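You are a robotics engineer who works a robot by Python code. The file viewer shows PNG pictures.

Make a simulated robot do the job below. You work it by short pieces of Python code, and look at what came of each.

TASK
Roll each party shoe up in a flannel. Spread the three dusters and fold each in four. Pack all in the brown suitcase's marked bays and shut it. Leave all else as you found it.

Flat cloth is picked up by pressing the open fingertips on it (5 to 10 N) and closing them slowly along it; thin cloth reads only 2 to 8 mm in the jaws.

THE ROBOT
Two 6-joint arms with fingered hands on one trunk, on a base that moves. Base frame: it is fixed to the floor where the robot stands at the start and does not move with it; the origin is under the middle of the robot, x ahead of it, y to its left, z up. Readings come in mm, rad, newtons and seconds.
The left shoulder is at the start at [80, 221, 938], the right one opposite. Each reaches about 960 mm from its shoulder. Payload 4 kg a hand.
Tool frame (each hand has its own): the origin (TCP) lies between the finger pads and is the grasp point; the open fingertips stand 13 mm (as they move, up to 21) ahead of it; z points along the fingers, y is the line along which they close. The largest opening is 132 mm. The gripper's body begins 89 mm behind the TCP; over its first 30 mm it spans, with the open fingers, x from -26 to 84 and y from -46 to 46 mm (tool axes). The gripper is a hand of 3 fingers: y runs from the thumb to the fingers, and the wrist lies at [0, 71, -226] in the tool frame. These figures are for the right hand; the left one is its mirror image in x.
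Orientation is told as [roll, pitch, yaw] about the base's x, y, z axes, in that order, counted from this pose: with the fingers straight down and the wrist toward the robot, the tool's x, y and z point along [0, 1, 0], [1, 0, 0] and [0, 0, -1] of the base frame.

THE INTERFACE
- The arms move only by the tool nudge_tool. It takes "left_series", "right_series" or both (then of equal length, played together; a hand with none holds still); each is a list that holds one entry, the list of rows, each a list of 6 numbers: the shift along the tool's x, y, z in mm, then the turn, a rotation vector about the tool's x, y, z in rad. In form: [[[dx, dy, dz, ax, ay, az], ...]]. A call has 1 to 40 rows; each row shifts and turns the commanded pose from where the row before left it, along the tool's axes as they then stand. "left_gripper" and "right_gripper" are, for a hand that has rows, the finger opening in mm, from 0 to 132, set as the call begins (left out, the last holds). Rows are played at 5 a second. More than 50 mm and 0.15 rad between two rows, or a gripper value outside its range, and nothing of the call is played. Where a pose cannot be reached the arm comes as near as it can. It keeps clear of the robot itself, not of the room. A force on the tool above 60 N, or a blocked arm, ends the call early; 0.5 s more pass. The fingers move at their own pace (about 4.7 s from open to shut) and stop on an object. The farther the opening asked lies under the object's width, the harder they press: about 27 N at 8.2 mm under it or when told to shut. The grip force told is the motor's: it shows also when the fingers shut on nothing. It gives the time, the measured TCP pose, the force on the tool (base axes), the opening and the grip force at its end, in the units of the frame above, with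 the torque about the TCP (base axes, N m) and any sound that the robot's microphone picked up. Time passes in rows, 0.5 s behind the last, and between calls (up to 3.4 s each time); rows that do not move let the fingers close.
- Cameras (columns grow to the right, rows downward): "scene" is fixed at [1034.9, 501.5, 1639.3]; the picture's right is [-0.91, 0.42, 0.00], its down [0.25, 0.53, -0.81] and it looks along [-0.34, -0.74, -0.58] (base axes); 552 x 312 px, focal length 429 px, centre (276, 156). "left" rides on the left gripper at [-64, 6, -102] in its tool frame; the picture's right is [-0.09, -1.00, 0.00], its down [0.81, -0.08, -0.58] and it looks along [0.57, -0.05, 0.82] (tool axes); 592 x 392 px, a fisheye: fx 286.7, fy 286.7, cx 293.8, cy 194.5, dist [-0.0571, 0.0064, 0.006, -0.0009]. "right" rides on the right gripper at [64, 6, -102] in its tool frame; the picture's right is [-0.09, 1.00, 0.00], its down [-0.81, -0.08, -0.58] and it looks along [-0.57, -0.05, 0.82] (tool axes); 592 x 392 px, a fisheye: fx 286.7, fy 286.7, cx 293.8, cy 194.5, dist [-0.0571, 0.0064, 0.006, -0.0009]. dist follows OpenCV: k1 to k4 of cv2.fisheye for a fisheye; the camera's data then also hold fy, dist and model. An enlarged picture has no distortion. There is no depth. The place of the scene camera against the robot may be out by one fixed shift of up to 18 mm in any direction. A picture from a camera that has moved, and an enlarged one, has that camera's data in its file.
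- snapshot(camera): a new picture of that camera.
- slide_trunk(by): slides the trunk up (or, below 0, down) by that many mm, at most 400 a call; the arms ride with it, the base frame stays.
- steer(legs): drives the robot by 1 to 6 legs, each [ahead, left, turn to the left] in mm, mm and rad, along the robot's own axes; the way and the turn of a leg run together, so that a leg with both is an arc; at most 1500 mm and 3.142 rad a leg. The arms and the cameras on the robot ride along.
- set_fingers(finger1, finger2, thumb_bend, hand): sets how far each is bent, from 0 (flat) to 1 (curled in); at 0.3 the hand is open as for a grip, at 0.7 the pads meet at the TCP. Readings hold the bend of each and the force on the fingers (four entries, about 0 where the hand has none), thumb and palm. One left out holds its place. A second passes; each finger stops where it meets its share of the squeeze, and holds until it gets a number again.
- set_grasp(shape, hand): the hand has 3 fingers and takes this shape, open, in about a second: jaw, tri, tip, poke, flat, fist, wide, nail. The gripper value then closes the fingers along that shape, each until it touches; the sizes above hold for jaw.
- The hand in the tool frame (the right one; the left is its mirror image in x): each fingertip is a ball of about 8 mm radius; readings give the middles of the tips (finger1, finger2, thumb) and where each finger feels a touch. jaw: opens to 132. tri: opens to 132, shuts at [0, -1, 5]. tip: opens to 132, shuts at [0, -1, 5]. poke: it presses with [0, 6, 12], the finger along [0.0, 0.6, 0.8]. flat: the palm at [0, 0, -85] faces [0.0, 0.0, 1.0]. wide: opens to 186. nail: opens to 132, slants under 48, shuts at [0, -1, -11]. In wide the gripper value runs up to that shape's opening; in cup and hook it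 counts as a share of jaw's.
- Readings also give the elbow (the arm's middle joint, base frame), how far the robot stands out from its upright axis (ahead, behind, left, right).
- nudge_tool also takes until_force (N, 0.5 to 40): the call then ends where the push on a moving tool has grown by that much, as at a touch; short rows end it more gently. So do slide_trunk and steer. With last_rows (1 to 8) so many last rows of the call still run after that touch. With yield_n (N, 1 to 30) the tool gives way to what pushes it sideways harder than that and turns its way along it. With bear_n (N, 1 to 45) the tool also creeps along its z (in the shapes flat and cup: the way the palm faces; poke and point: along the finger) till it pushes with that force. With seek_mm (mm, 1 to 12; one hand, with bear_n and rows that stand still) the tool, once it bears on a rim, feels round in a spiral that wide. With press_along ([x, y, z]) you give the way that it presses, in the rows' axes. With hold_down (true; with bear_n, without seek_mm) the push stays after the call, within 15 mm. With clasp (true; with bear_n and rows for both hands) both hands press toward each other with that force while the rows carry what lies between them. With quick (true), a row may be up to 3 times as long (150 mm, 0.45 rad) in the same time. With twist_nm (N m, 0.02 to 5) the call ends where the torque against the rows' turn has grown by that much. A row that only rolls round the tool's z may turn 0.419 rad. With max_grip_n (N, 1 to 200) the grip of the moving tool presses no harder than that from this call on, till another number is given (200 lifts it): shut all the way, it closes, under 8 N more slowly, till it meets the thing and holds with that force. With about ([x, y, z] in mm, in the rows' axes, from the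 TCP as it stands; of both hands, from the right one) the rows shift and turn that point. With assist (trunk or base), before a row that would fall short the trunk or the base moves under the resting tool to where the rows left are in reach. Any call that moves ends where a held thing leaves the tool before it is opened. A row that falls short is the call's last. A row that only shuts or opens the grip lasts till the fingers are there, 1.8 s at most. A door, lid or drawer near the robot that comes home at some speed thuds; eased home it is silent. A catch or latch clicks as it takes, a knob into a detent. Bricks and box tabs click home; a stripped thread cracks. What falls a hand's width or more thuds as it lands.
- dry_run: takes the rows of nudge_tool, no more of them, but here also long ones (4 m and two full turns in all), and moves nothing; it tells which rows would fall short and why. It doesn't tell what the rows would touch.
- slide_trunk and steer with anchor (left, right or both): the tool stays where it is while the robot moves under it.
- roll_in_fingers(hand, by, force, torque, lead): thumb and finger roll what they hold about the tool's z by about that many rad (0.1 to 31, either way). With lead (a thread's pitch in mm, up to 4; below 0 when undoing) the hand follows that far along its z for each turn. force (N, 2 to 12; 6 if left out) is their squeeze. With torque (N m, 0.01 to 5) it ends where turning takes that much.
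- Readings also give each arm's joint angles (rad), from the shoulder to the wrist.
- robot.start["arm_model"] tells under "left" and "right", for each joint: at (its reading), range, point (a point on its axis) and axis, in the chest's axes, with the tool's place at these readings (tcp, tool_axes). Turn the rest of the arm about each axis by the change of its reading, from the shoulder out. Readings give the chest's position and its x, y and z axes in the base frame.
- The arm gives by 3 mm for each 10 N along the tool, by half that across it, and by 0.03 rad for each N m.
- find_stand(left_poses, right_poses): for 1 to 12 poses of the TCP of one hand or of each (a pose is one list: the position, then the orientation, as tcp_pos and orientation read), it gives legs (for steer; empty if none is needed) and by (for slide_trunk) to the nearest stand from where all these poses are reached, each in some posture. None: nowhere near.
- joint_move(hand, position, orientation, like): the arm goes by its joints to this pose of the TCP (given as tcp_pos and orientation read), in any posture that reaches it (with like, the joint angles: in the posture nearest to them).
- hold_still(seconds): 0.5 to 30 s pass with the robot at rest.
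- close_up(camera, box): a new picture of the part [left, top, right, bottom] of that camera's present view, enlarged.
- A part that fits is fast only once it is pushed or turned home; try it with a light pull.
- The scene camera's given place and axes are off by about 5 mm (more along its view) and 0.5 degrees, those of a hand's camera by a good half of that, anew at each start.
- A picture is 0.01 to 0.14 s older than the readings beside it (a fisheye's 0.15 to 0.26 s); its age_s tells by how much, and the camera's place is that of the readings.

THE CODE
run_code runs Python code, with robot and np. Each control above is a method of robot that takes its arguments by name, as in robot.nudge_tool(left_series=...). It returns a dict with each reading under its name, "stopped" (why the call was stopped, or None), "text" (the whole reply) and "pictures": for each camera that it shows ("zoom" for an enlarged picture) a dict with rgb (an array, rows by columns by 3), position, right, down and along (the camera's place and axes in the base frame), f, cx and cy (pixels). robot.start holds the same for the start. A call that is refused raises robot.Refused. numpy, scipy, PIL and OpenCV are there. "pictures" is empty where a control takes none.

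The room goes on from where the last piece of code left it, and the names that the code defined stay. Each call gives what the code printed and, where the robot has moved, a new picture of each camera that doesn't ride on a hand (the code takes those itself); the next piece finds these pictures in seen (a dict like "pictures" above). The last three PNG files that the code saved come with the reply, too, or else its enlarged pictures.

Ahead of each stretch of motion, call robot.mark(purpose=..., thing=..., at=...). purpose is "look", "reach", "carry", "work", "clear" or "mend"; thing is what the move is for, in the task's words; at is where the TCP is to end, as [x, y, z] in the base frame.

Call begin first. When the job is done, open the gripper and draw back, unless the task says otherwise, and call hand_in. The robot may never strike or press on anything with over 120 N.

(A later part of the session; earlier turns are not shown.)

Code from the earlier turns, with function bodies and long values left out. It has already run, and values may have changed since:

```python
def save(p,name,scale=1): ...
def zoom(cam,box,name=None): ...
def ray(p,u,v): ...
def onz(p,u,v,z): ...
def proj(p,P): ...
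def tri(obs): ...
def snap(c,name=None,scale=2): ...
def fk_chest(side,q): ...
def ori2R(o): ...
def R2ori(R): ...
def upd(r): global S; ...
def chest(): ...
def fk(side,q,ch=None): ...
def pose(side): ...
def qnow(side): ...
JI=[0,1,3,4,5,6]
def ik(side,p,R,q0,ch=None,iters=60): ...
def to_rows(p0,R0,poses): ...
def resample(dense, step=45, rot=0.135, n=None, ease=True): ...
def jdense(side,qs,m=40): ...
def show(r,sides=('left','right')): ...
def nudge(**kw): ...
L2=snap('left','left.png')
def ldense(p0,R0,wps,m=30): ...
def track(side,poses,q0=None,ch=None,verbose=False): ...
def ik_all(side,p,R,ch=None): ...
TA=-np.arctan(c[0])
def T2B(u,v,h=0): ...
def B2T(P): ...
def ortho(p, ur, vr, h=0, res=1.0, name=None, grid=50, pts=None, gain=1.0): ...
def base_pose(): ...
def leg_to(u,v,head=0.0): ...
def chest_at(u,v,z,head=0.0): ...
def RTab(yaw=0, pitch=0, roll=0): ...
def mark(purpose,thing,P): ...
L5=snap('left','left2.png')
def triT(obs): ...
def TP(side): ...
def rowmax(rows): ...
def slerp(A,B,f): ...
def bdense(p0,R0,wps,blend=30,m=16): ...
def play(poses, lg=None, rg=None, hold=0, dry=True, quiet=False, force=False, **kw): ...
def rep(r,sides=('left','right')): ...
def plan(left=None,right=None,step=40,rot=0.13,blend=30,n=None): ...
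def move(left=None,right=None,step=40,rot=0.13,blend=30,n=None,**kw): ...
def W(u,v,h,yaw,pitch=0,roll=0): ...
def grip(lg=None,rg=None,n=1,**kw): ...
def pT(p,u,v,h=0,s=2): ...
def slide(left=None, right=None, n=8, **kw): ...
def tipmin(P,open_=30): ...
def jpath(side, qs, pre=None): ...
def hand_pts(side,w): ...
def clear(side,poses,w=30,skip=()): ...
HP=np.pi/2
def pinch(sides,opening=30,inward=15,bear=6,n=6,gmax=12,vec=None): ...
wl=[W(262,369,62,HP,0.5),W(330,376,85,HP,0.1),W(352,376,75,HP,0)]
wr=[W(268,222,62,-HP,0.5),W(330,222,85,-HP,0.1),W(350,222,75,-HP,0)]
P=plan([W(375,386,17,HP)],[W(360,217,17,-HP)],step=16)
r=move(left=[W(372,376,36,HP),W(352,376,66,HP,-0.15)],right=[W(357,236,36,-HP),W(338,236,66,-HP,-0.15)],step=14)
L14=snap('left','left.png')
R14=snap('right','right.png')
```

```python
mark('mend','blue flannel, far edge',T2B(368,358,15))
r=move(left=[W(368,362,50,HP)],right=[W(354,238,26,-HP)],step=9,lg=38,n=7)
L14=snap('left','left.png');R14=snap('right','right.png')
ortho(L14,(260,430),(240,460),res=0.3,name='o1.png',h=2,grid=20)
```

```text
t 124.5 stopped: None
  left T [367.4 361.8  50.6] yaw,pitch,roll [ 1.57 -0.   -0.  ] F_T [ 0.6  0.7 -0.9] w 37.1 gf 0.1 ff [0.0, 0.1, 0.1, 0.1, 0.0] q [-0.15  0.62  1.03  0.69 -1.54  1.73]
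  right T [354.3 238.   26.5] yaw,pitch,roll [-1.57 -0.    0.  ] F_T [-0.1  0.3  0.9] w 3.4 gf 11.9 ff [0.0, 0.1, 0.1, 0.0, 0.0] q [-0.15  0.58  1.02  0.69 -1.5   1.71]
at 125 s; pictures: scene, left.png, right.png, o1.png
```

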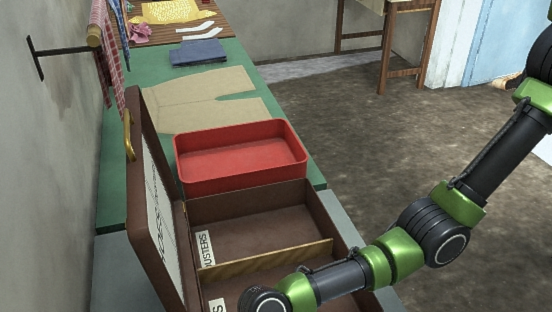

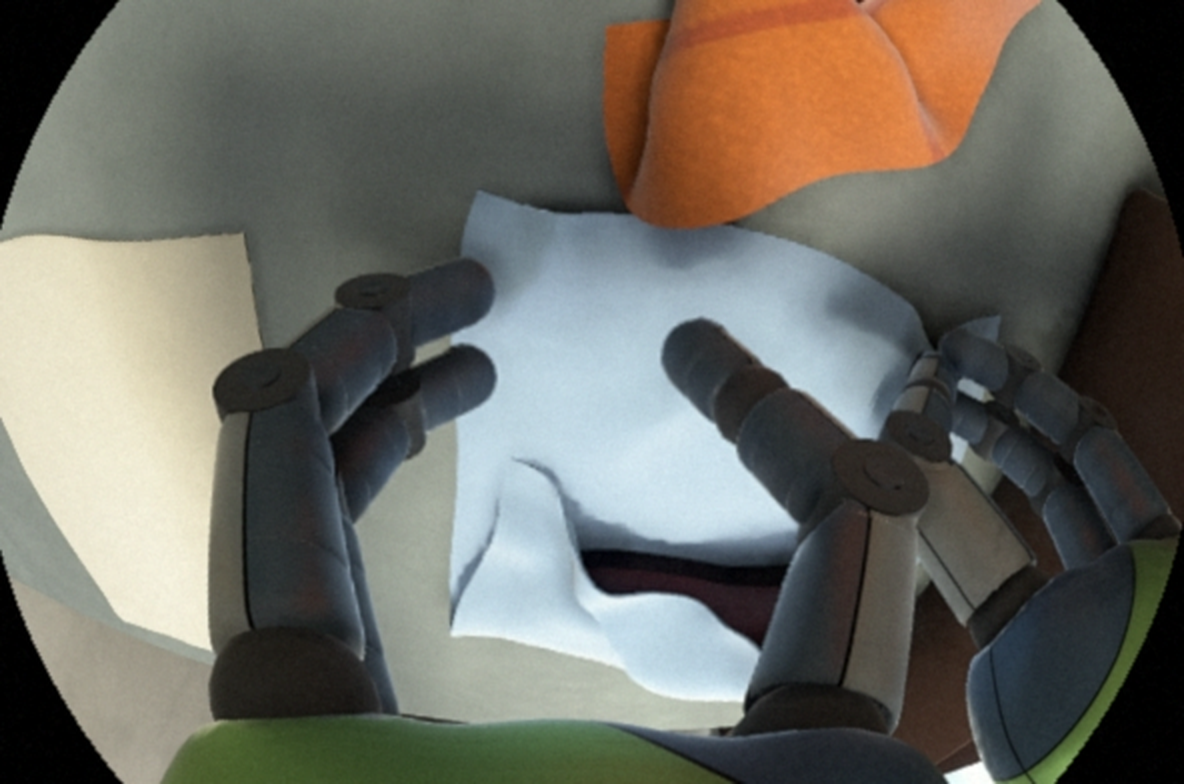

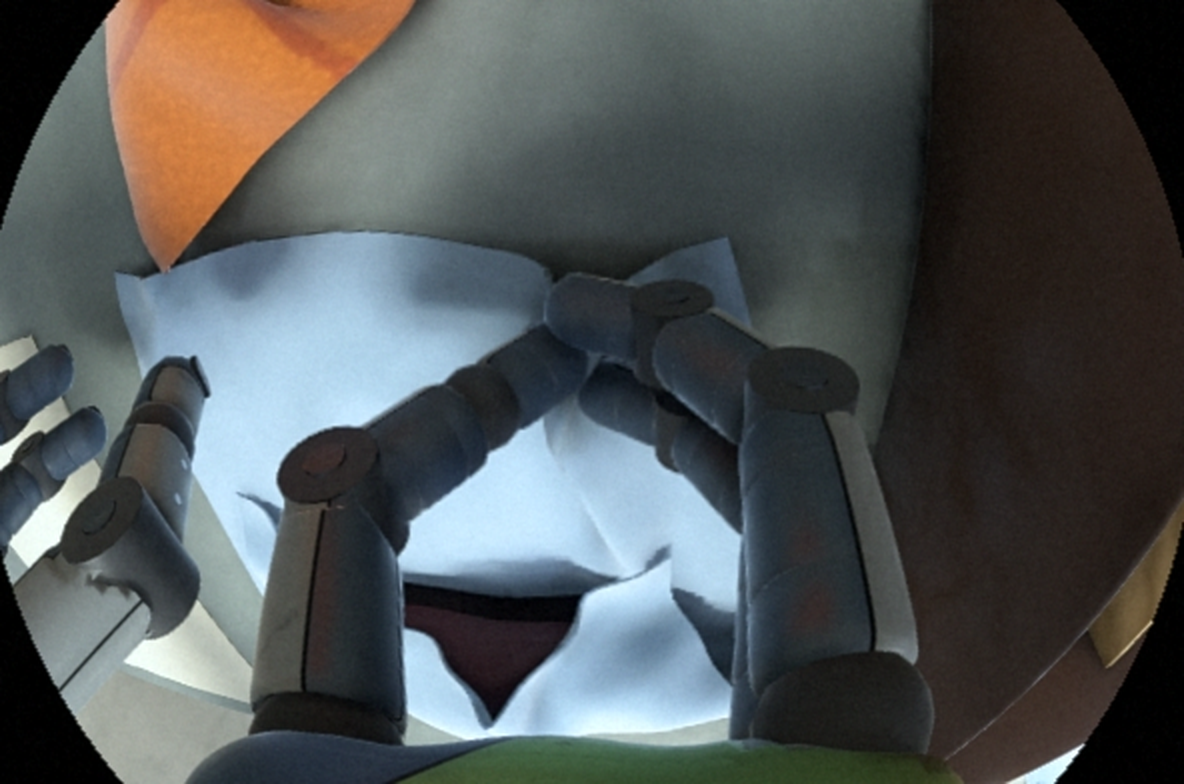

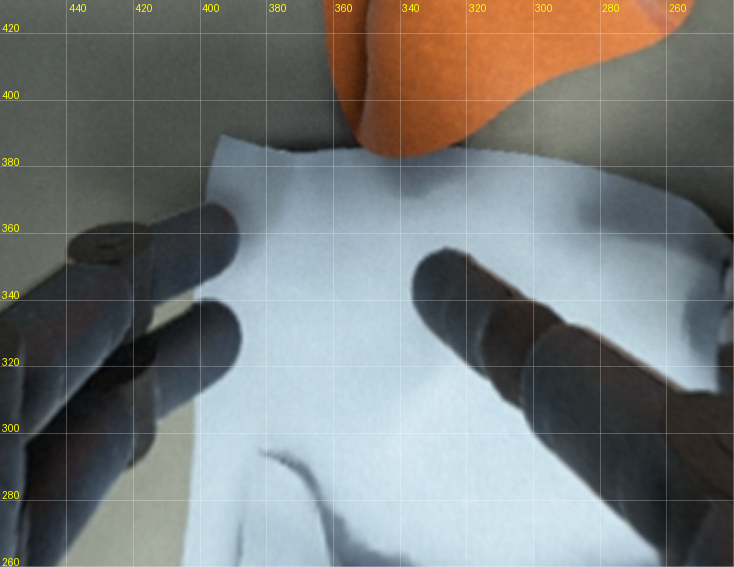

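```python
def inTool(side,X):
    p,R=pose(side); return (R.T@(X-p)).round(1)
X,e=tri([(L14,916/2,435/2),(R14,326/2,462/2)]); print('right thumb knuckle',inTool('right',X),e)
X,e=tri([(L14,881/2,473/2),(R14,101/2,519/2)]); print('left thumb knuckle',inTool('left',X),e)
X,e=tri([(L14,1095/2,410/2),(R14,806/2,379/2)]); print('right finger knuckle',inTool('right',X),e)
print('duster tip',triT([(L14,680/2,229/2),(R14,165/2,270/2)]))
```

```text
right thumb knuckle [  6.6 -44.2 -35.4] [0.944 0.944]
left thumb knuckle [ -6.7 -49.9 -39.6] [0.963 0.963]
right finger knuckle [ 16.   34.5 -33.3] [1.794 1.794]
duster tip (array([389. , 341.5,  22.1]), array([0.4, 0.4]))
at 125 s; pictures: none, as the robot has not moved
```

```python
r=move(left=[W(372,364,16,HP)],step=12,lg=34)
r=pinch(['left'],opening=34,inward=5,bear=7.5)
rep(r,['right'])
L14=snap('left','left.png')
```

```text
t 125.8 stopped: None
  left T [372.  364.3  15.7] yaw,pitch,roll [ 1.58  0.   -0.  ] F_T [ 0.3 -0.3  0.1] w 33.7 gf 0.2 ff [0.0, 0.0, 0.0, 0.0, 0.0] q [-0.14  0.66  0.86  0.7  -1.44  1.65]
t 131.3 stopped: None
  left T [373.5 359.7  14.6] yaw,pitch,roll [ 1.58 -0.   -0.  ] F_T [-0.3  2.5  8.7] w 0.0 gf 11.8 ff [0.0, 0.0, 0.1, 0.0, 0.1] q [-0.15  0.67  0.84  0.7  -1.42  1.65]
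  > left_mean force: [0.5, 2.34, 7.56]
  > right_mean force: [-0.07, 0.64, 0.89]
  left [[-12.4, 1.7, 4.2], [12.2, 2.4, 3.4], [0.2, -10.8, 3.3]]
t 131.3 stopped: None
  right T [353.8 238.   26.8] yaw,pitch,roll [-1.57 -0.    0.  ] F_T [-0.3  0.6  0.7] w 3.4 gf 12.3 ff [0.1, 0.1, 0.0, 0.1, 0.0] q [-0.15  0.59  1.02  0.7  -1.5   1.71]
  > left_mean force: [0.5, 2.34, 7.56]
  > right_mean force: [-0.07, 0.64, 0.89]
at 131 s; pictures: scene, left.png
```

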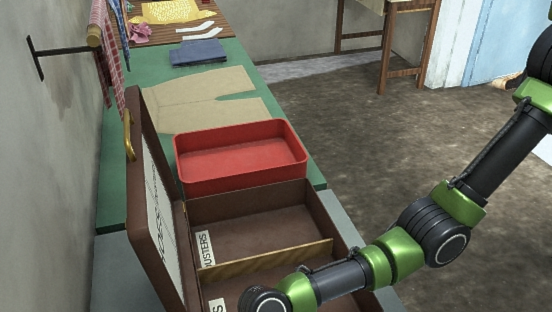

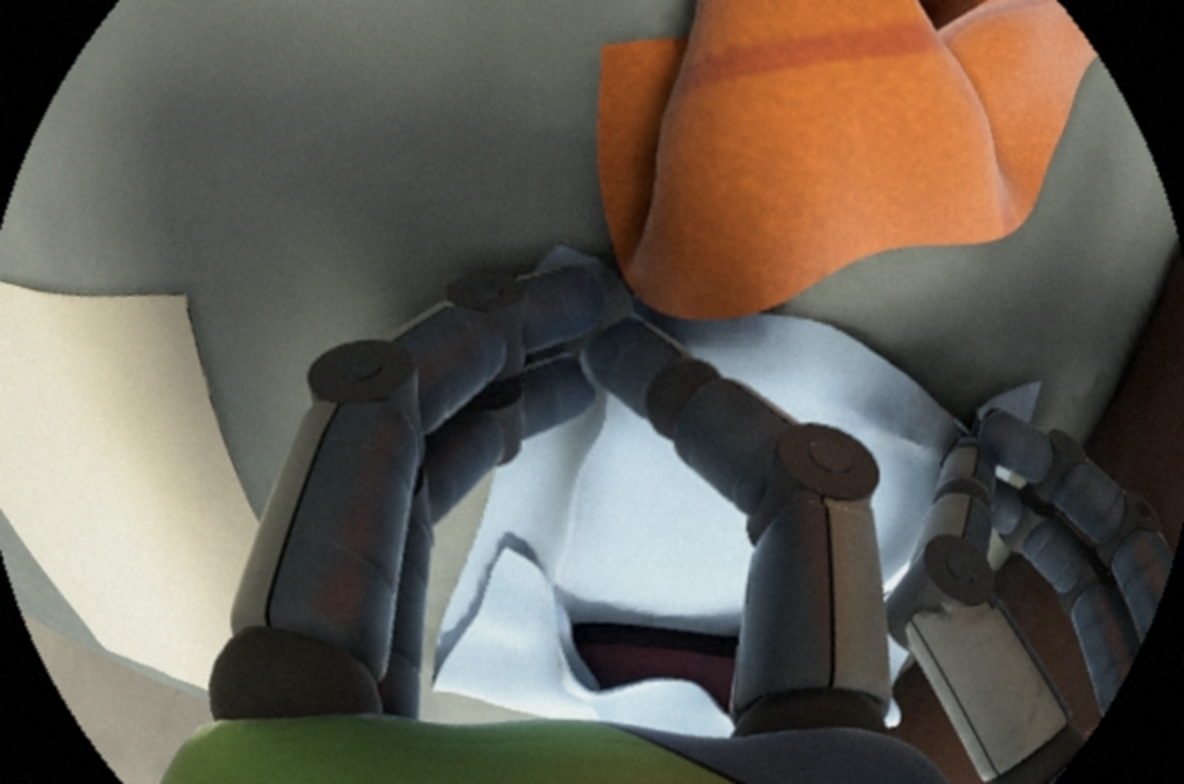

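```python
mark('work','blue flannel round the shoe',T2B(165,360,45))
r=move(left=[W(369,360,36,HP),W(345,361,72,HP,-0.15)],right=[W(350,238,42,-HP),W(330,238,70,-HP,-0.15)],step=14)
print(r['left_fingertips'],r['right_fingertips'])
def held(r,s,thr=8.0):
    t=np.array(r[s+'_fingertips']); return max(t[0,1],t[1,1])-t[2,1]>thr and r[s+'_grasp_force']>10
print(held(r,'left'),held(r,'right'))
if held(r,'left') and held(r,'right'):
    wl=[W(298,362,104,HP,-0.35),W(240,362,112,HP,-0.6),W(192,362,90,HP,-0.85),W(172,362,62,HP,-1.0)]
    wr=[W(290,238,100,-HP,-0.35),W(238,238,108,-HP,-0.6),W(197,238,90,-HP,-0.85),W(182,238,66,-HP,-1.0)]
    P=plan(wl,wr,step=18); print(clear('right',P['right'],0))
    r=play(P)
L14=snap('left','left.png');R14=snap('right','right.png')
```

```text
t 133.2 stopped: None
  left T [343.3 360.6  67.9] yaw,pitch,roll [ 1.57 -0.15  0.  ] F_T [ 0.8 -0.3 -1.6] w 0.0 gf 11.8 ff [0.0, 0.0, 0.1, 0.0, 0.0] q [-0.17  0.45  1.36  0.66 -1.54  1.75]
  right T [330.  237.6  69.4] yaw,pitch,roll [-1.57 -0.14 -0.  ] F_T [-0.4  0.4 -0.3] w 3.4 gf 12.0 ff [0.1, 0.1, 0.1, 0.0, 0.0] q [-0.17  0.41  1.42  0.66 -1.55  1.78]
[[-12.4, 1.7, 4.2], [12.2, 2.4, 3.4], [-0.1, -10.7, 3.2]] [[11.8, 2.8, 3.5], [-11.8, 6.4, 3.7], [0.3, -6.1, 0.8]]
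True True
{}
t 137.2 stopped: None
  left T [173.2 361.1  61.8] yaw,pitch,roll [ 1.57 -1.   -0.  ] F_T [ 1.3 -1.5 -2. ] w 0.0 gf 11.6 ff [0.1, 0.0, 0.1, 0.0, 0.0] q [-0.4  -0.42  2.02  0.67 -0.59  1.22]
  right T [181.6 238.4  65.1] yaw,pitch,roll [-1.58 -1.   -0.  ] F_T [-0.  -0.6  0.4] w 3.2 gf 11.9 ff [0.0, 0.1, 0.0, 0.0, 0.0] q [-0.4  -0.4   2.01  0.65 -0.6   1.24]
at 137 s; pictures: scene, left.png, right.png
```

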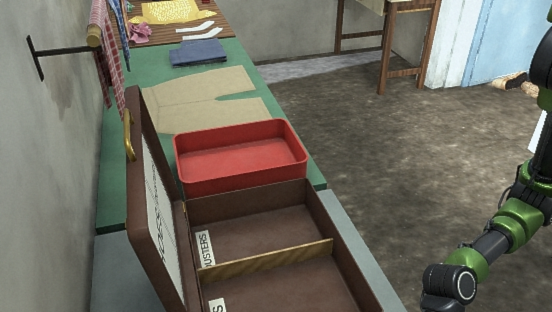

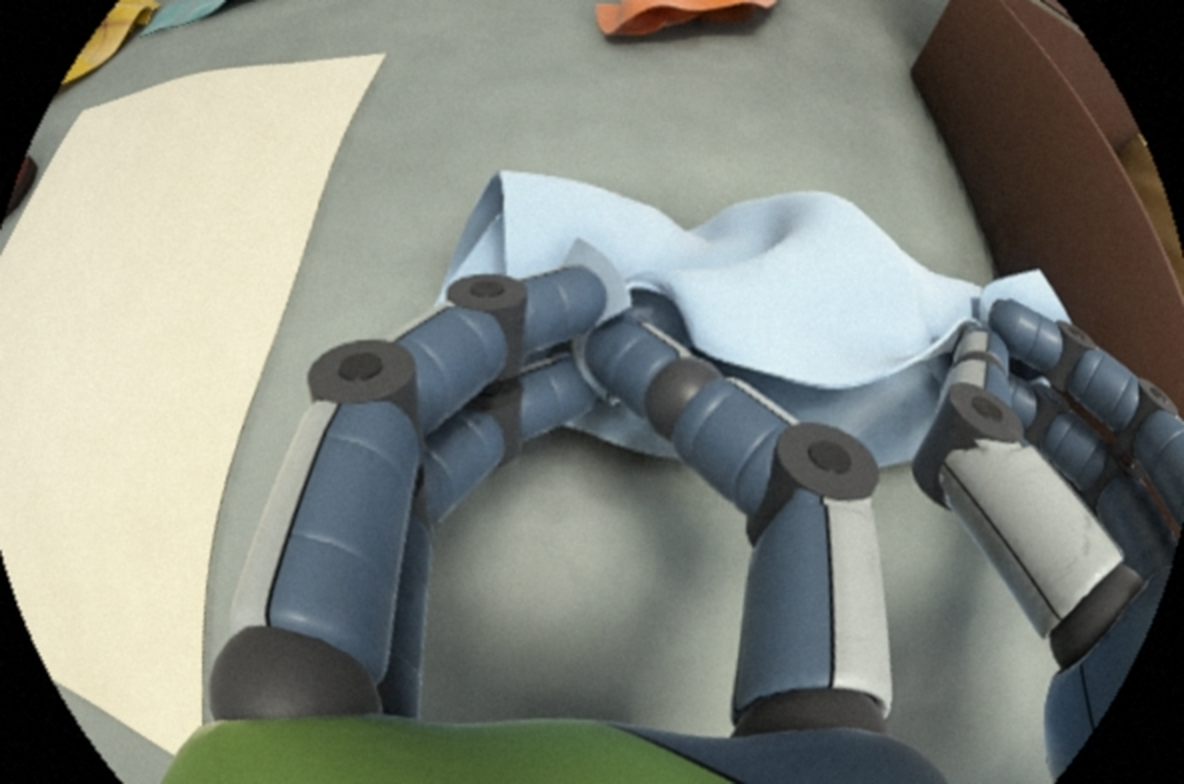

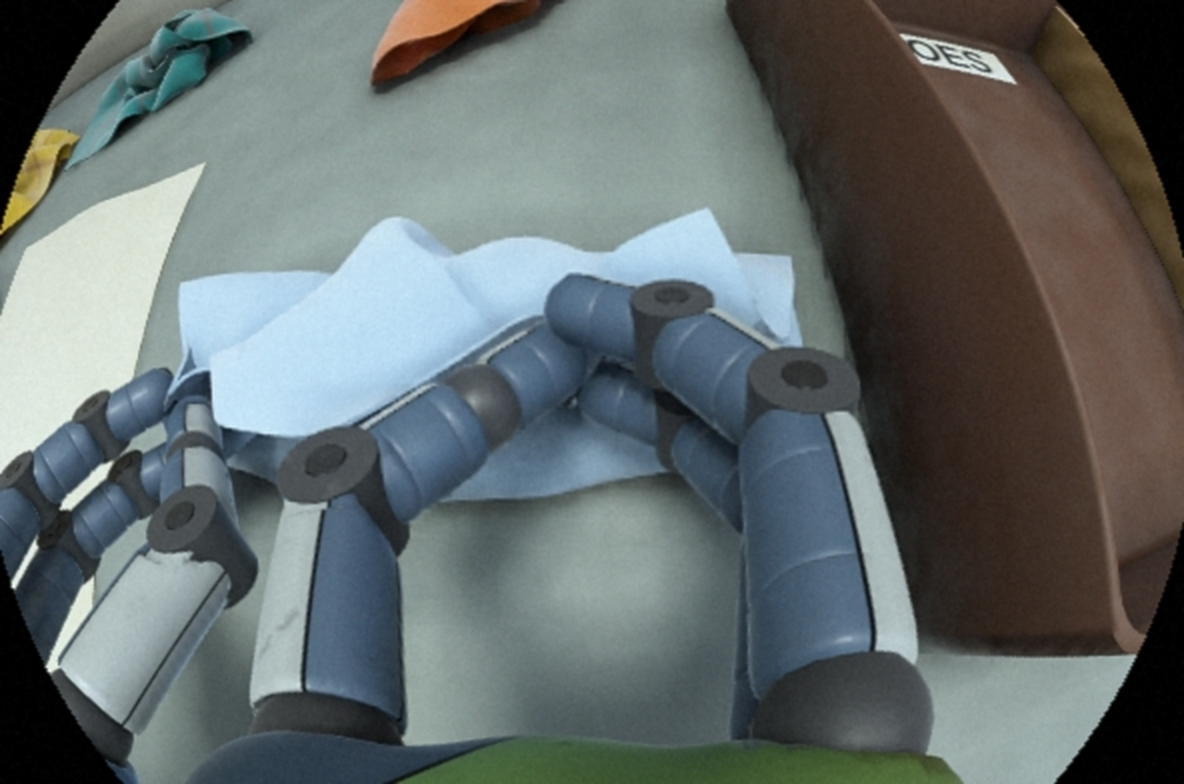

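```python
print('near bulge',pT(L14,680,458,15),pT(R14,520,498,15),'fold ends',pT(L14,500,172,8),pT(R14,792,256,8))
r=move(left=[W(152,366,50,HP,-1.0),W(138,370,32,HP,-1.0)],right=[W(163,234,56,-HP,-1.0),W(150,231,38,-HP,-1.0)],step=10)
L14=snap('left','left.png');R14=snap('right','right.png')
```

```text
near bulge [167.3 330.2  15. ] [163.1 262.9  15. ] fold ends [277.2 396.1   8. ] [243.6 165.    8. ]
t 139.0 stopped: None
  left T [137.6 369.2  32.8] yaw,pitch,roll [ 1.57 -1.   -0.01] F_T [ 2.  -4.6  0.2] w 0.0 gf 11.6 ff [0.1, 0.1, 0.1, 0.0, 0.0] q [-0.43 -0.5   1.98  0.77 -0.48  1.1 ]
  right T [150.  232.2  39.4] yaw,pitch,roll [-1.56 -1.    0.01] F_T [0.9 3.3 2.5] w 3.4 gf 11.8 ff [0.1, 0.0, 0.0, 0.0, 0.0] q [-0.42 -0.47  1.98  0.73 -0.51  1.14]
at 140 s; pictures: scene, left.png, right.png
```

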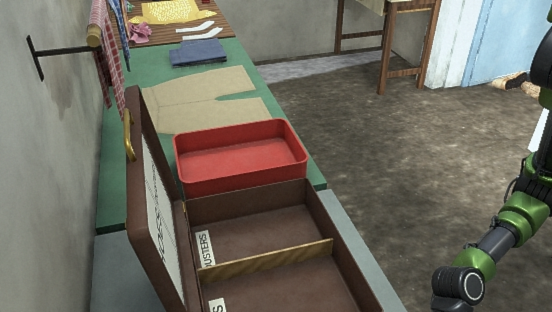

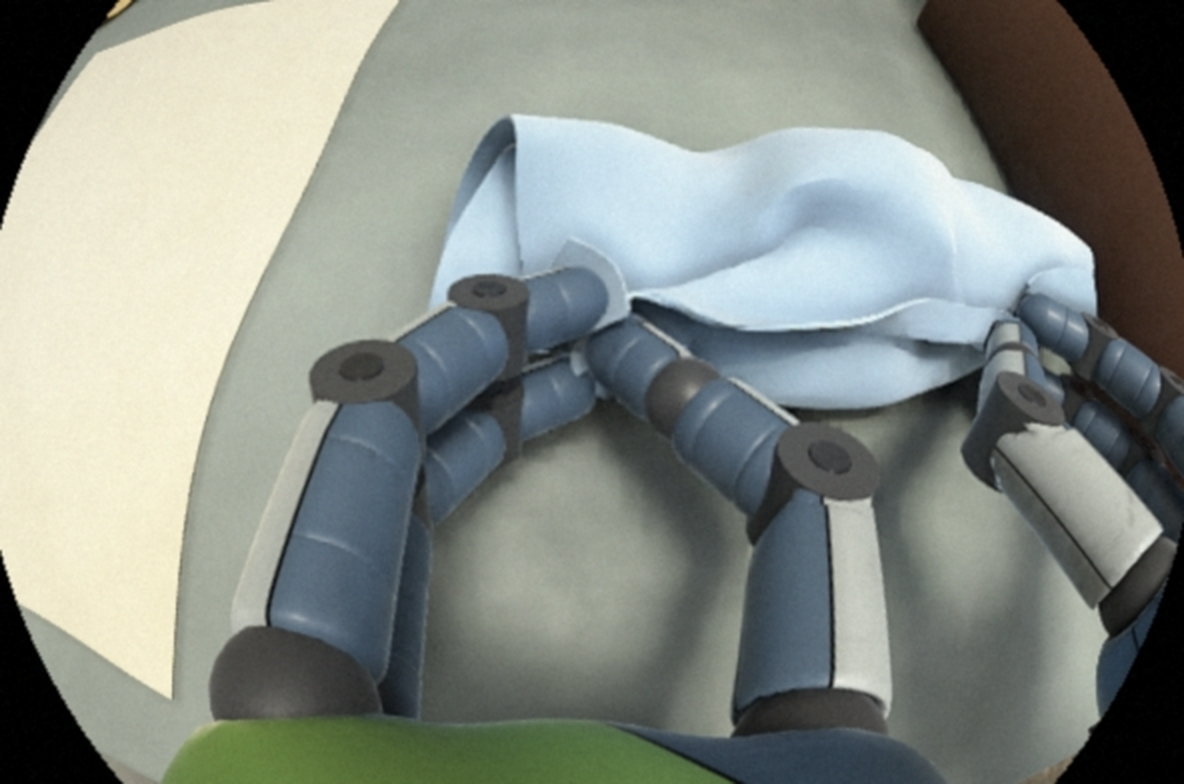

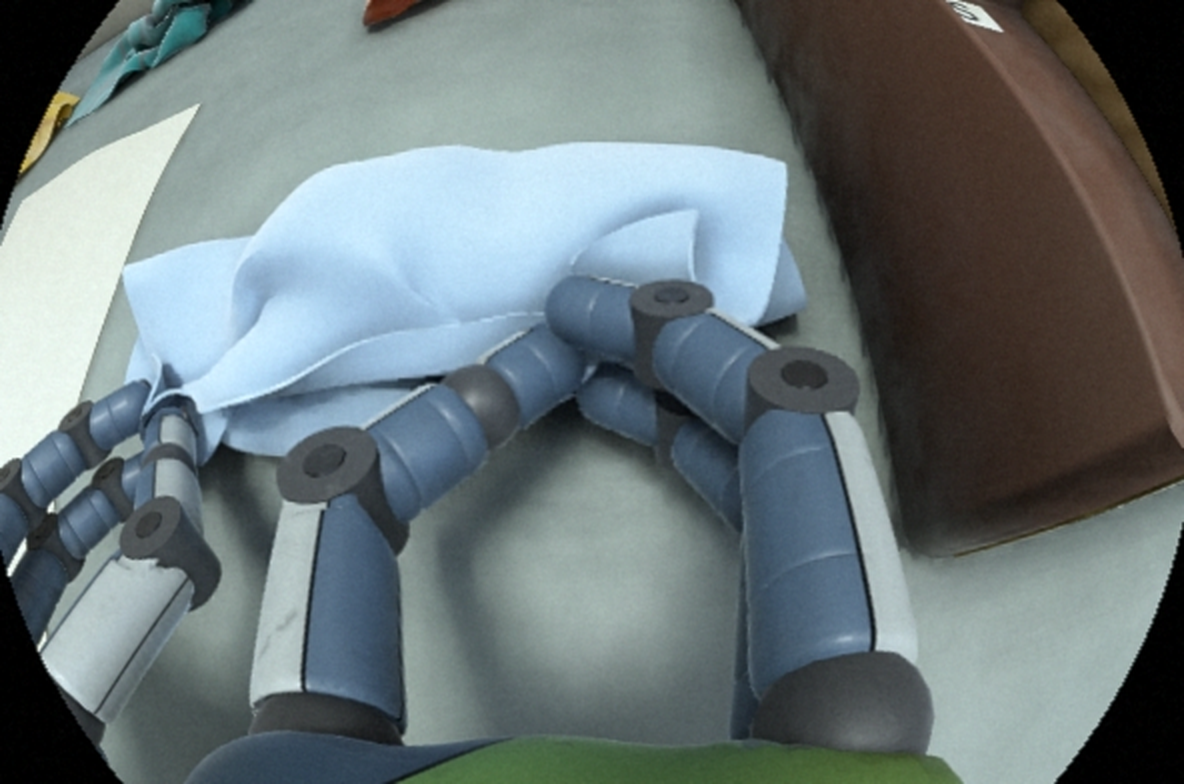

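```python
r=move(left=[W(136,367,26,HP,-1.0)],right=[W(146,235,29,-HP,-1.0)],step=5)
mark('clear','blue flannel roll',T2B(100,380,110))
r=grip(lg=34,rg=34,n=3)
wl=[W(112,369,42,HP,-1.0),W(110,385,130,HP,-0.6)]
wr=[W(122,234,46,-HP,-1.0),W(110,230,130,-HP,-0.6)]
P=plan(wl,wr,step=25); print(clear('right',P['right'],34))
r=play(P)
L15=snap('left','left.png');R15=snap('right','right.png')
```

```text
t 141.8 stopped: None
  left T [135.2 367.5  26.5] yaw,pitch,roll [ 1.58 -1.    0.01] F_T [ 1.4 -3.4  0.8] w 0.0 gf 11.7 ff [0.0, 0.1, 0.0, 0.0, 0.1] q [-0.45 -0.5   1.96  0.75 -0.44  1.12]
  right T [147.  234.3  32.9] yaw,pitch,roll [-1.58 -1.01 -0.01] F_T [ 0.9  0.7 10. ] w 3.6 gf 12.1 ff [0.0, 0.0, 0.0, 0.0, 0.0] q [-0.45 -0.48  1.96  0.74 -0.45  1.14]
t 144.7 stopped: None
  left T [136.2 368.3  25.3] yaw,pitch,roll [ 1.58 -1.    0.01] F_T [ 1.1 -0.6 -1.3] w 25.0 gf 2.3 ff [0.0, 0.0, 0.0, 0.0, 0.0] q [-0.45 -0.5   1.96  0.75 -0.44  1.12]
  right T [148.6 234.6  34.3] yaw,pitch,roll [-1.58 -1.02 -0.  ] F_T [-0.2 -0.4 -0.5] w 34.3 gf 0.2 ff [0.0, 0.0, 0.0, 0.1, 0.1] q [-0.45 -0.48  1.96  0.74 -0.45  1.13]
  > left_mean force: [1.0, -1.53, -0.79]
  > right_mean force: [-0.08, -0.03, 0.04]
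{'wallL': (22.4, 2), 'wallF': (22.2, 2)}
t 146.7 stopped: None
  left T [110.3 385.  129.4] yaw,pitch,roll [ 1.56 -0.6  -0.01] F_T [ 1.1 -0.1 -1.7] w 33.3 gf 0.1 ff [0.0, 0.0, 0.0, 0.1, 0.0] q [-0.29 -0.4   2.39  0.55 -1.28  1.67]
  right T [109.9 229.4 124. ] yaw,pitch,roll [-1.57 -0.58 -0.01] F_T [-0.6  0.2 -0.6] w 34.3 gf 0.0 ff [0.0, 0.0, 0.1, 0.1, 0.0] q [-0.38 -0.37  2.37  0.48 -1.26  1.76]
at 147 s; pictures: scene, left.png, right.png
```

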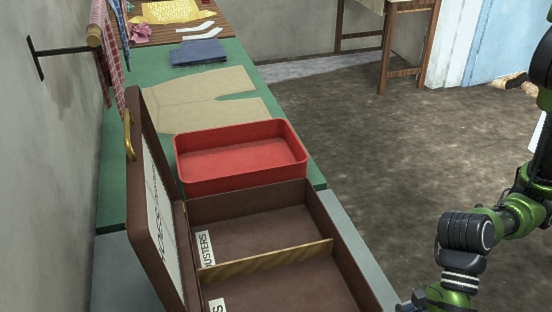

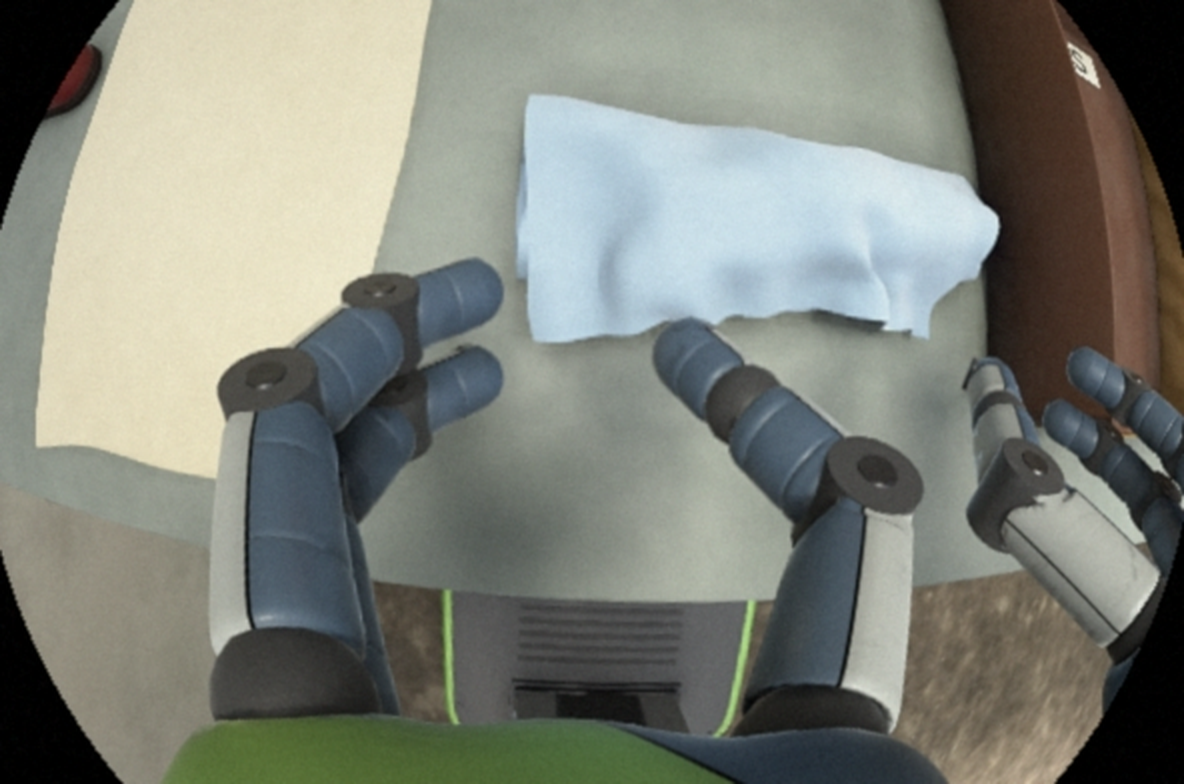

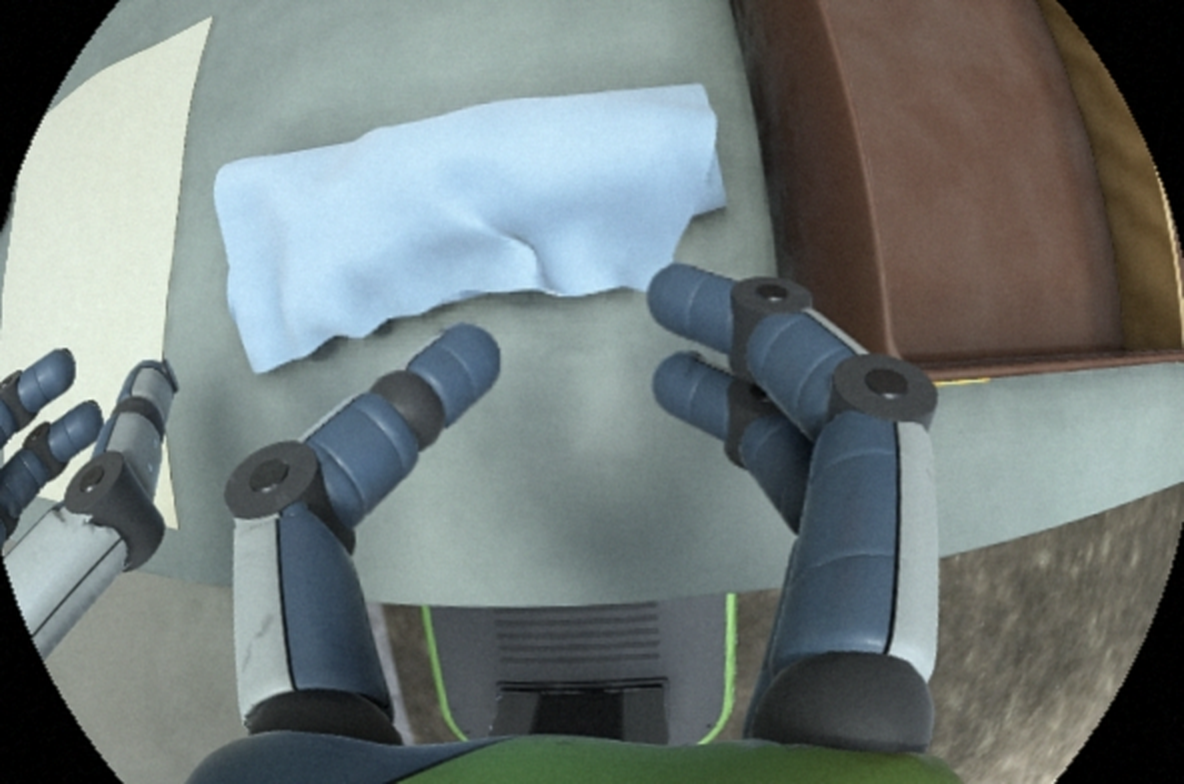

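```python
ortho(L15,(60,330),(130,480),res=0.4,name='o1.png',h=20,grid=20)
for w in [W(305,818,22,3.05),W(305,818,110,3.05),W(200,597,24,3.0),W(200,597,80,3.0),W(200,597,24,2.9)]:
    q,e=ik('left',*w,[0.3,0.3,0,1.5,0.2,-1.2,2.7]); print(B2T(w[0]),q[JI].round(2),round(e,1))
print('shoe2', pT(L5,482,170,5),pT(L5,718,152,10),pT(L5,660,110,5),pT(L5,530,128,5),pT(L5,660,198,12), pT(L5,594,172,47),pT(L5,490,180,46))
```

```text
[305. 818.  22.] [ 0.58  0.49  1.16  0.46 -1.12  2.37] 0.0
[305. 818. 110.] [ 0.58  0.51  1.38  0.43 -1.34  2.48] 0.0
[200. 597.  24.] [ 0.24 -0.03  1.87  0.26 -1.19  2.74] 0.0
[200. 597.  80.] [ 0.24  0.01  2.    0.25 -1.35  2.79] 0.0
[200. 597.  24.] [ 0.26 -0.02  1.86  0.33 -1.22  2.63] 0.0
shoe2 [308.1 740.    5. ] [301.9 912.7  10. ] [270.6 871.4   5. ] [279.5 778.2   5. ] [337.  869.1  12. ] [306.8 821.9  47. ] [307.  752.7  46. ]
at 147 s; pictures: o1.png
```

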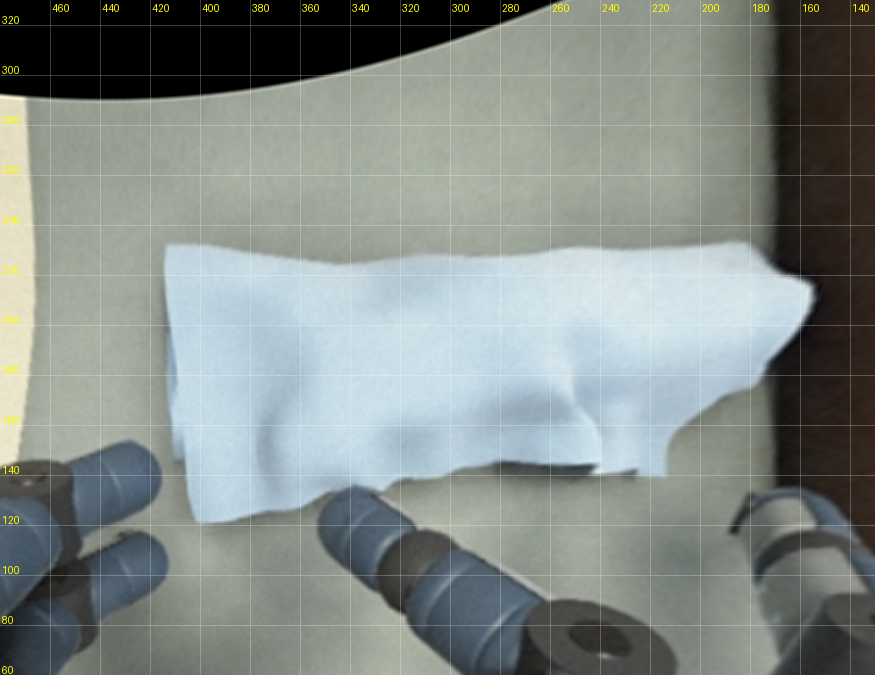

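```python
mark('reach','second party shoe',T2B(305,820,22))
r=move(left=[W(200,620,150,2.3,-0.25),W(303,818,115,3.12)],step=42,blend=80,lg=84)
L16=snap('left','left.png')
ortho(L16,(220,420),(700,950),res=0.4,name='o1.png',h=14,grid=20)
```

```text
t 150.7 stopped: None
  left T [301.6 818.7 116.3] yaw,pitch,roll [ 3.12  0.   -0.  ] F_T [ 0.3 -1.  -0.5] w 84.7 gf 0.0 ff [0.0, 0.0, 0.1, 0.0, 0.0] q [ 0.58  0.49  1.44  0.39 -1.34  2.56]
at 151 s; pictures: scene, left.png, o1.png
```

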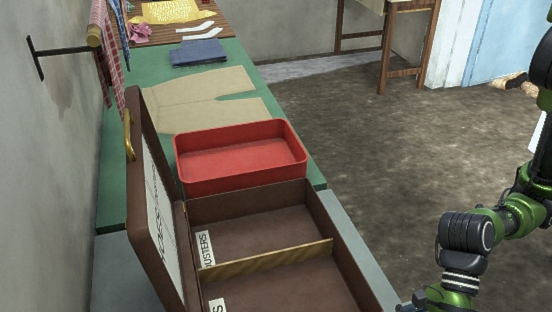

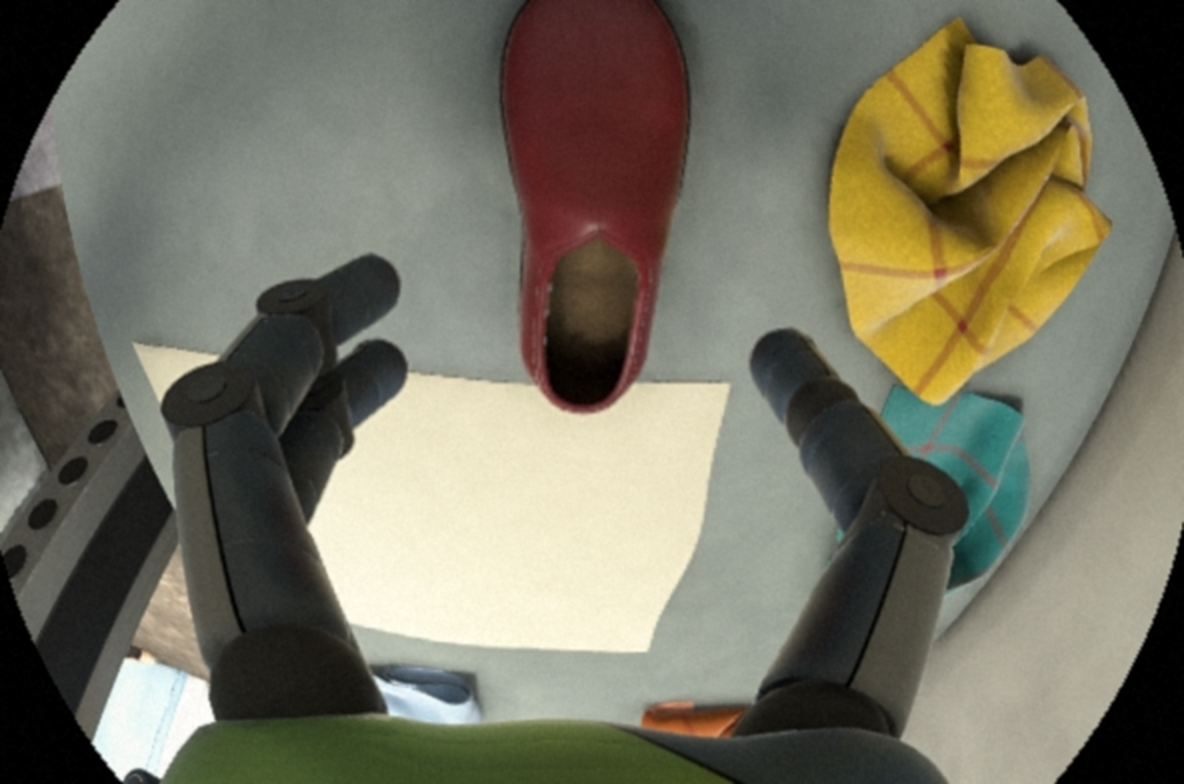

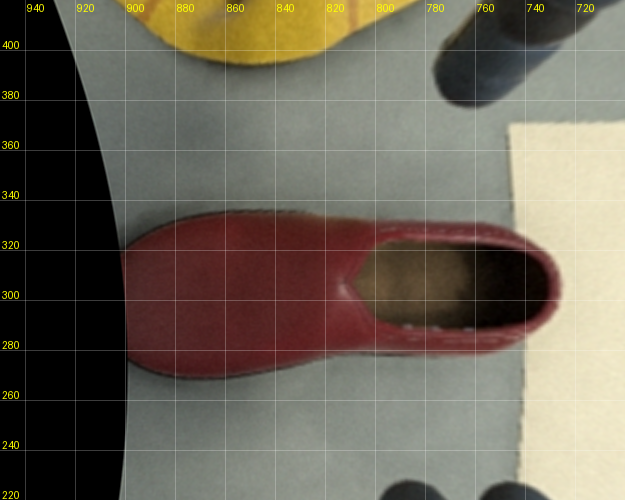

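```python
r=move(left=[W(305,820,22,3.12)],step=28,lg=78)
r=grip(lg=35,n=4,max_grip_n=10)
if r['left_width']>42:
    mark('carry','second party shoe',T2B(200,595,23))
    r=move(left=[W(303,817,62,3.12),W(210,610,66,3.09),W(200,595,36,3.09)],step=35,blend=35)
    r=move(left=[W(200,595,24,3.09)],step=7)
L16=snap('left','left.png')
```

```text
t 152.2 stopped: None
  left T [305.  819.8  21.4] yaw,pitch,roll [ 3.12  0.   -0.  ] F_T [ 0.8 -0.6 -0.5] w 78.7 gf 0.1 ff [0.0, 0.0, 0.0, 0.0, 0.0] q [ 0.58  0.47  1.2   0.42 -1.1   2.45]
t 154.4 stopped: None
  left T [305.2 819.7  21.9] yaw,pitch,roll [ 3.13  0.   -0.  ] F_T [ 0.3 -0.7 -1.4] w 50.7 gf 9.6 ff [4.3, 2.8, 0.0, 0.0, 7.1] q [ 0.58  0.47  1.2   0.42 -1.1   2.46]
  > left_mean force: [0.16, -0.6, -1.0]
  > left_touch: [[-12.8, 27.9, 7.0], [11.6, 27.4, 8.9], [-0.1, -28.1, 6.1]]
  > right_mean force: [-0.71, -0.01, -0.79]
t 157.5 stopped: None
  left T [199.6 595.7  35.6] yaw,pitch,roll [ 3.09 -0.    0.  ] F_T [ 0.5 -0.4 -1.5] w 50.3 gf 9.9 ff [4.4, 2.8, 0.0, 0.0, 7.5] q [ 0.22 -0.04  1.92  0.18 -1.2   2.86]
  > left_touch: [[-12.8, 27.8, 6.6], [10.8, 26.8, 9.0], [0.9, -28.3, 6.1]]
t 158.3 stopped: None
  left T [199.3 595.6  23.7] yaw,pitch,roll [ 3.09  0.   -0.  ] F_T [ 0.7 -0.9 -1.9] w 50.3 gf 10.3 ff [4.4, 2.6, 0.0, 0.0, 7.4] q [ 0.22 -0.04  1.89  0.2  -1.17  2.85]
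  > left_touch: [[-12.7, 28.0, 6.6], [10.8, 26.9, 9.1], [0.5, -27.9, 5.7]]
at 158 s; pictures: scene, left.png
```

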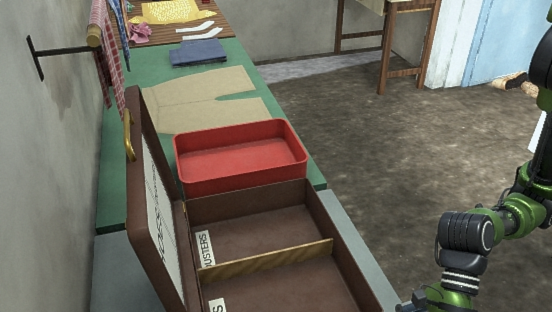

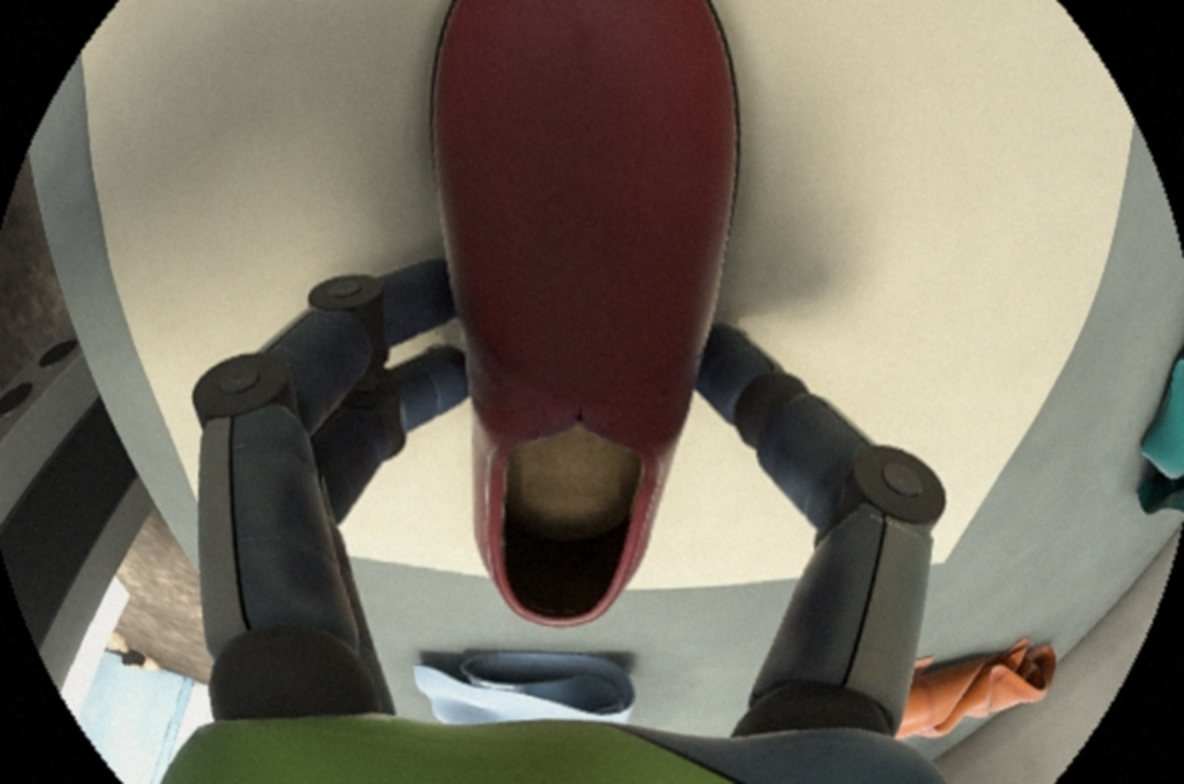

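```python
mark('clear','second party shoe',T2B(200,595,80))
r=grip(lg=76,n=2)
mark('reach','cream flannel, near edge',T2B(55,695,75))
r=move(left=[W(200,597,85,3.05),W(110,660,105,2.2),W(55,695,80,HP)],step=35,blend=40)
print('floor things',[B2T(onz(L2,u/2,v/2,0))[:2].round() for u,v in [(1040,628),(1100,680),(620,402),(940,600),(1180,680)]])
L16=snap('left','left.png')
print(leg_to(-300,600))
```

```text
t 159.9 stopped: None
  left T [200.  595.7  23.5] yaw,pitch,roll [ 3.09  0.   -0.  ] F_T [ 0.6 -1.  -1. ] w 74.1 gf 0.0 ff [0.0, 0.0, 0.1, 0.1, 0.1] q [ 0.22 -0.04  1.88  0.2  -1.17  2.85]
  > left_mean force: [0.42, -1.11, -1.03]
  > right_mean force: [-0.77, -0.02, -0.78]
own IK: left short by 145
left hand would fall short: row 10, 11, 12, 13, 14 (row 10: joint 5 at its end (1 is at the shoulder); short by 8.0 mm and 0.07 rad; the last pose is in reach with the trunk moved by 150.0 mm; with assist the robot looks for a place from which the rows are in reach)
left fingertips at the last pose, as now bent (base frame): [[684.0, 722.0, 855.0], [660.0, 726.0, 855.0], [659.0, 633.0, 856.0]]
Traceback (most recent call last):
  File "code67", line 5, in <module>
    r=move(left=[W(200,597,85,3.05),W(110,660,105,2.2),W(55,695,80,HP)],step=35,blend=40)
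  File "code23", line 51, in move
    return play(plan(left,right,step,rot,blend,n),**kw)
  File "code23", line 31, in play
    if not force: raise RuntimeError('not in reach')
                  ^^^^^^^^^^^^^^^^^^^^^^^^^^^^^^^^^^
RuntimeError: not in reach
at 160 s; pictures: scene
```

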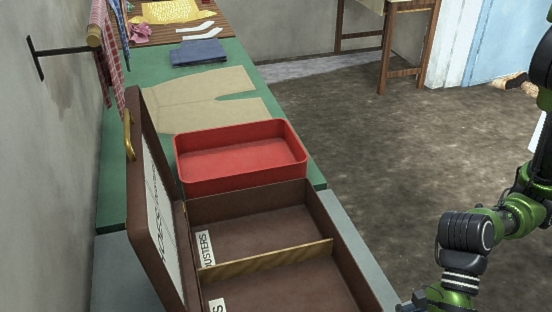

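```python
print('floor things',[B2T(onz(L2,u/2,v/2,0))[:2].round() for u,v in [(1040,628),(1100,680),(620,402),(940,600),(1180,680)]])
r=move(left=[W(200,597,85,3.05),W(120,655,100,2.25)],step=35,blend=40)
r=upd(robot.steer(legs=[leg_to(-300,600)],anchor='left')); rep(r); print(B2T(r['chest position']),base_pose()[1]-TA)
```

```text
floor things [array([-1243.,   962.]), array([-1682.,  1039.]), array([ 63., 930.]), array([-893., 1027.]), array([-2046.,   894.])]
t 162.2 stopped: None
  left T [119.7 654.3  99.9] yaw,pitch,roll [ 2.26 -0.    0.  ] F_T [ 1.  -1.  -1.1] w 74.1 gf 0.1 ff [0.0, 0.1, 0.0, 0.0, 0.0] q [ 0.56 -0.01  2.08  0.73 -1.87  1.99]
t 168.8 stopped: None
  left T [120.2 649.6 100.3] yaw,pitch,roll [2.26 0.   0.01] F_T [ 0.1  0.  -1.6] w 74.1 gf 0.1 ff [0.1, 0.0, 0.0, 0.0, 0.0] q [-0.36 -0.1   2.18  0.32 -1.46  2.69]
  right T [113.1 526.3 123.5] yaw,pitch,roll [-1.57 -0.58 -0.01] F_T [-0.4  0.4  0.1] w 34.3 gf 0.1 ff [0.0, 0.0, 0.0, 0.0, 0.0] q [-0.38 -0.38  2.37  0.48 -1.26  1.75]
[-299.722  595.513  570.7  ] -0.0010254389094625782
at 169 s; pictures: scene
```

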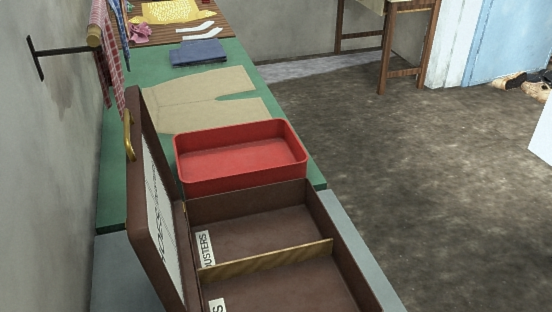

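```python
r=move(left=[W(60,697,66,HP)],right=[W(58,520,66,-HP)],step=25,lg=34,rg=34,n=8)
L17=snap('left','left.png');R17=snap('right','right.png')
```

```text
t 170.8 stopped: None
  left T [ 59.7 697.2  66.2] yaw,pitch,roll [ 1.57  0.   -0.  ] F_T [ 1.   0.3 -1.1] w 35.4 gf 0.0 ff [0.0, 0.0, 0.0, 0.0, 0.1] q [-0.17 -0.22  2.19  0.7  -1.76  1.95]
  right T [ 58.5 520.2  66.2] yaw,pitch,roll [-1.57 -0.    0.  ] F_T [0.  0.  0.3] w 34.3 gf 0.1 ff [0.0, 0.1, 0.0, 0.0, 0.0] q [-0.26 -0.21  2.18  0.68 -1.71  2.02]
at 171 s; pictures: scene, left.png, right.png
```

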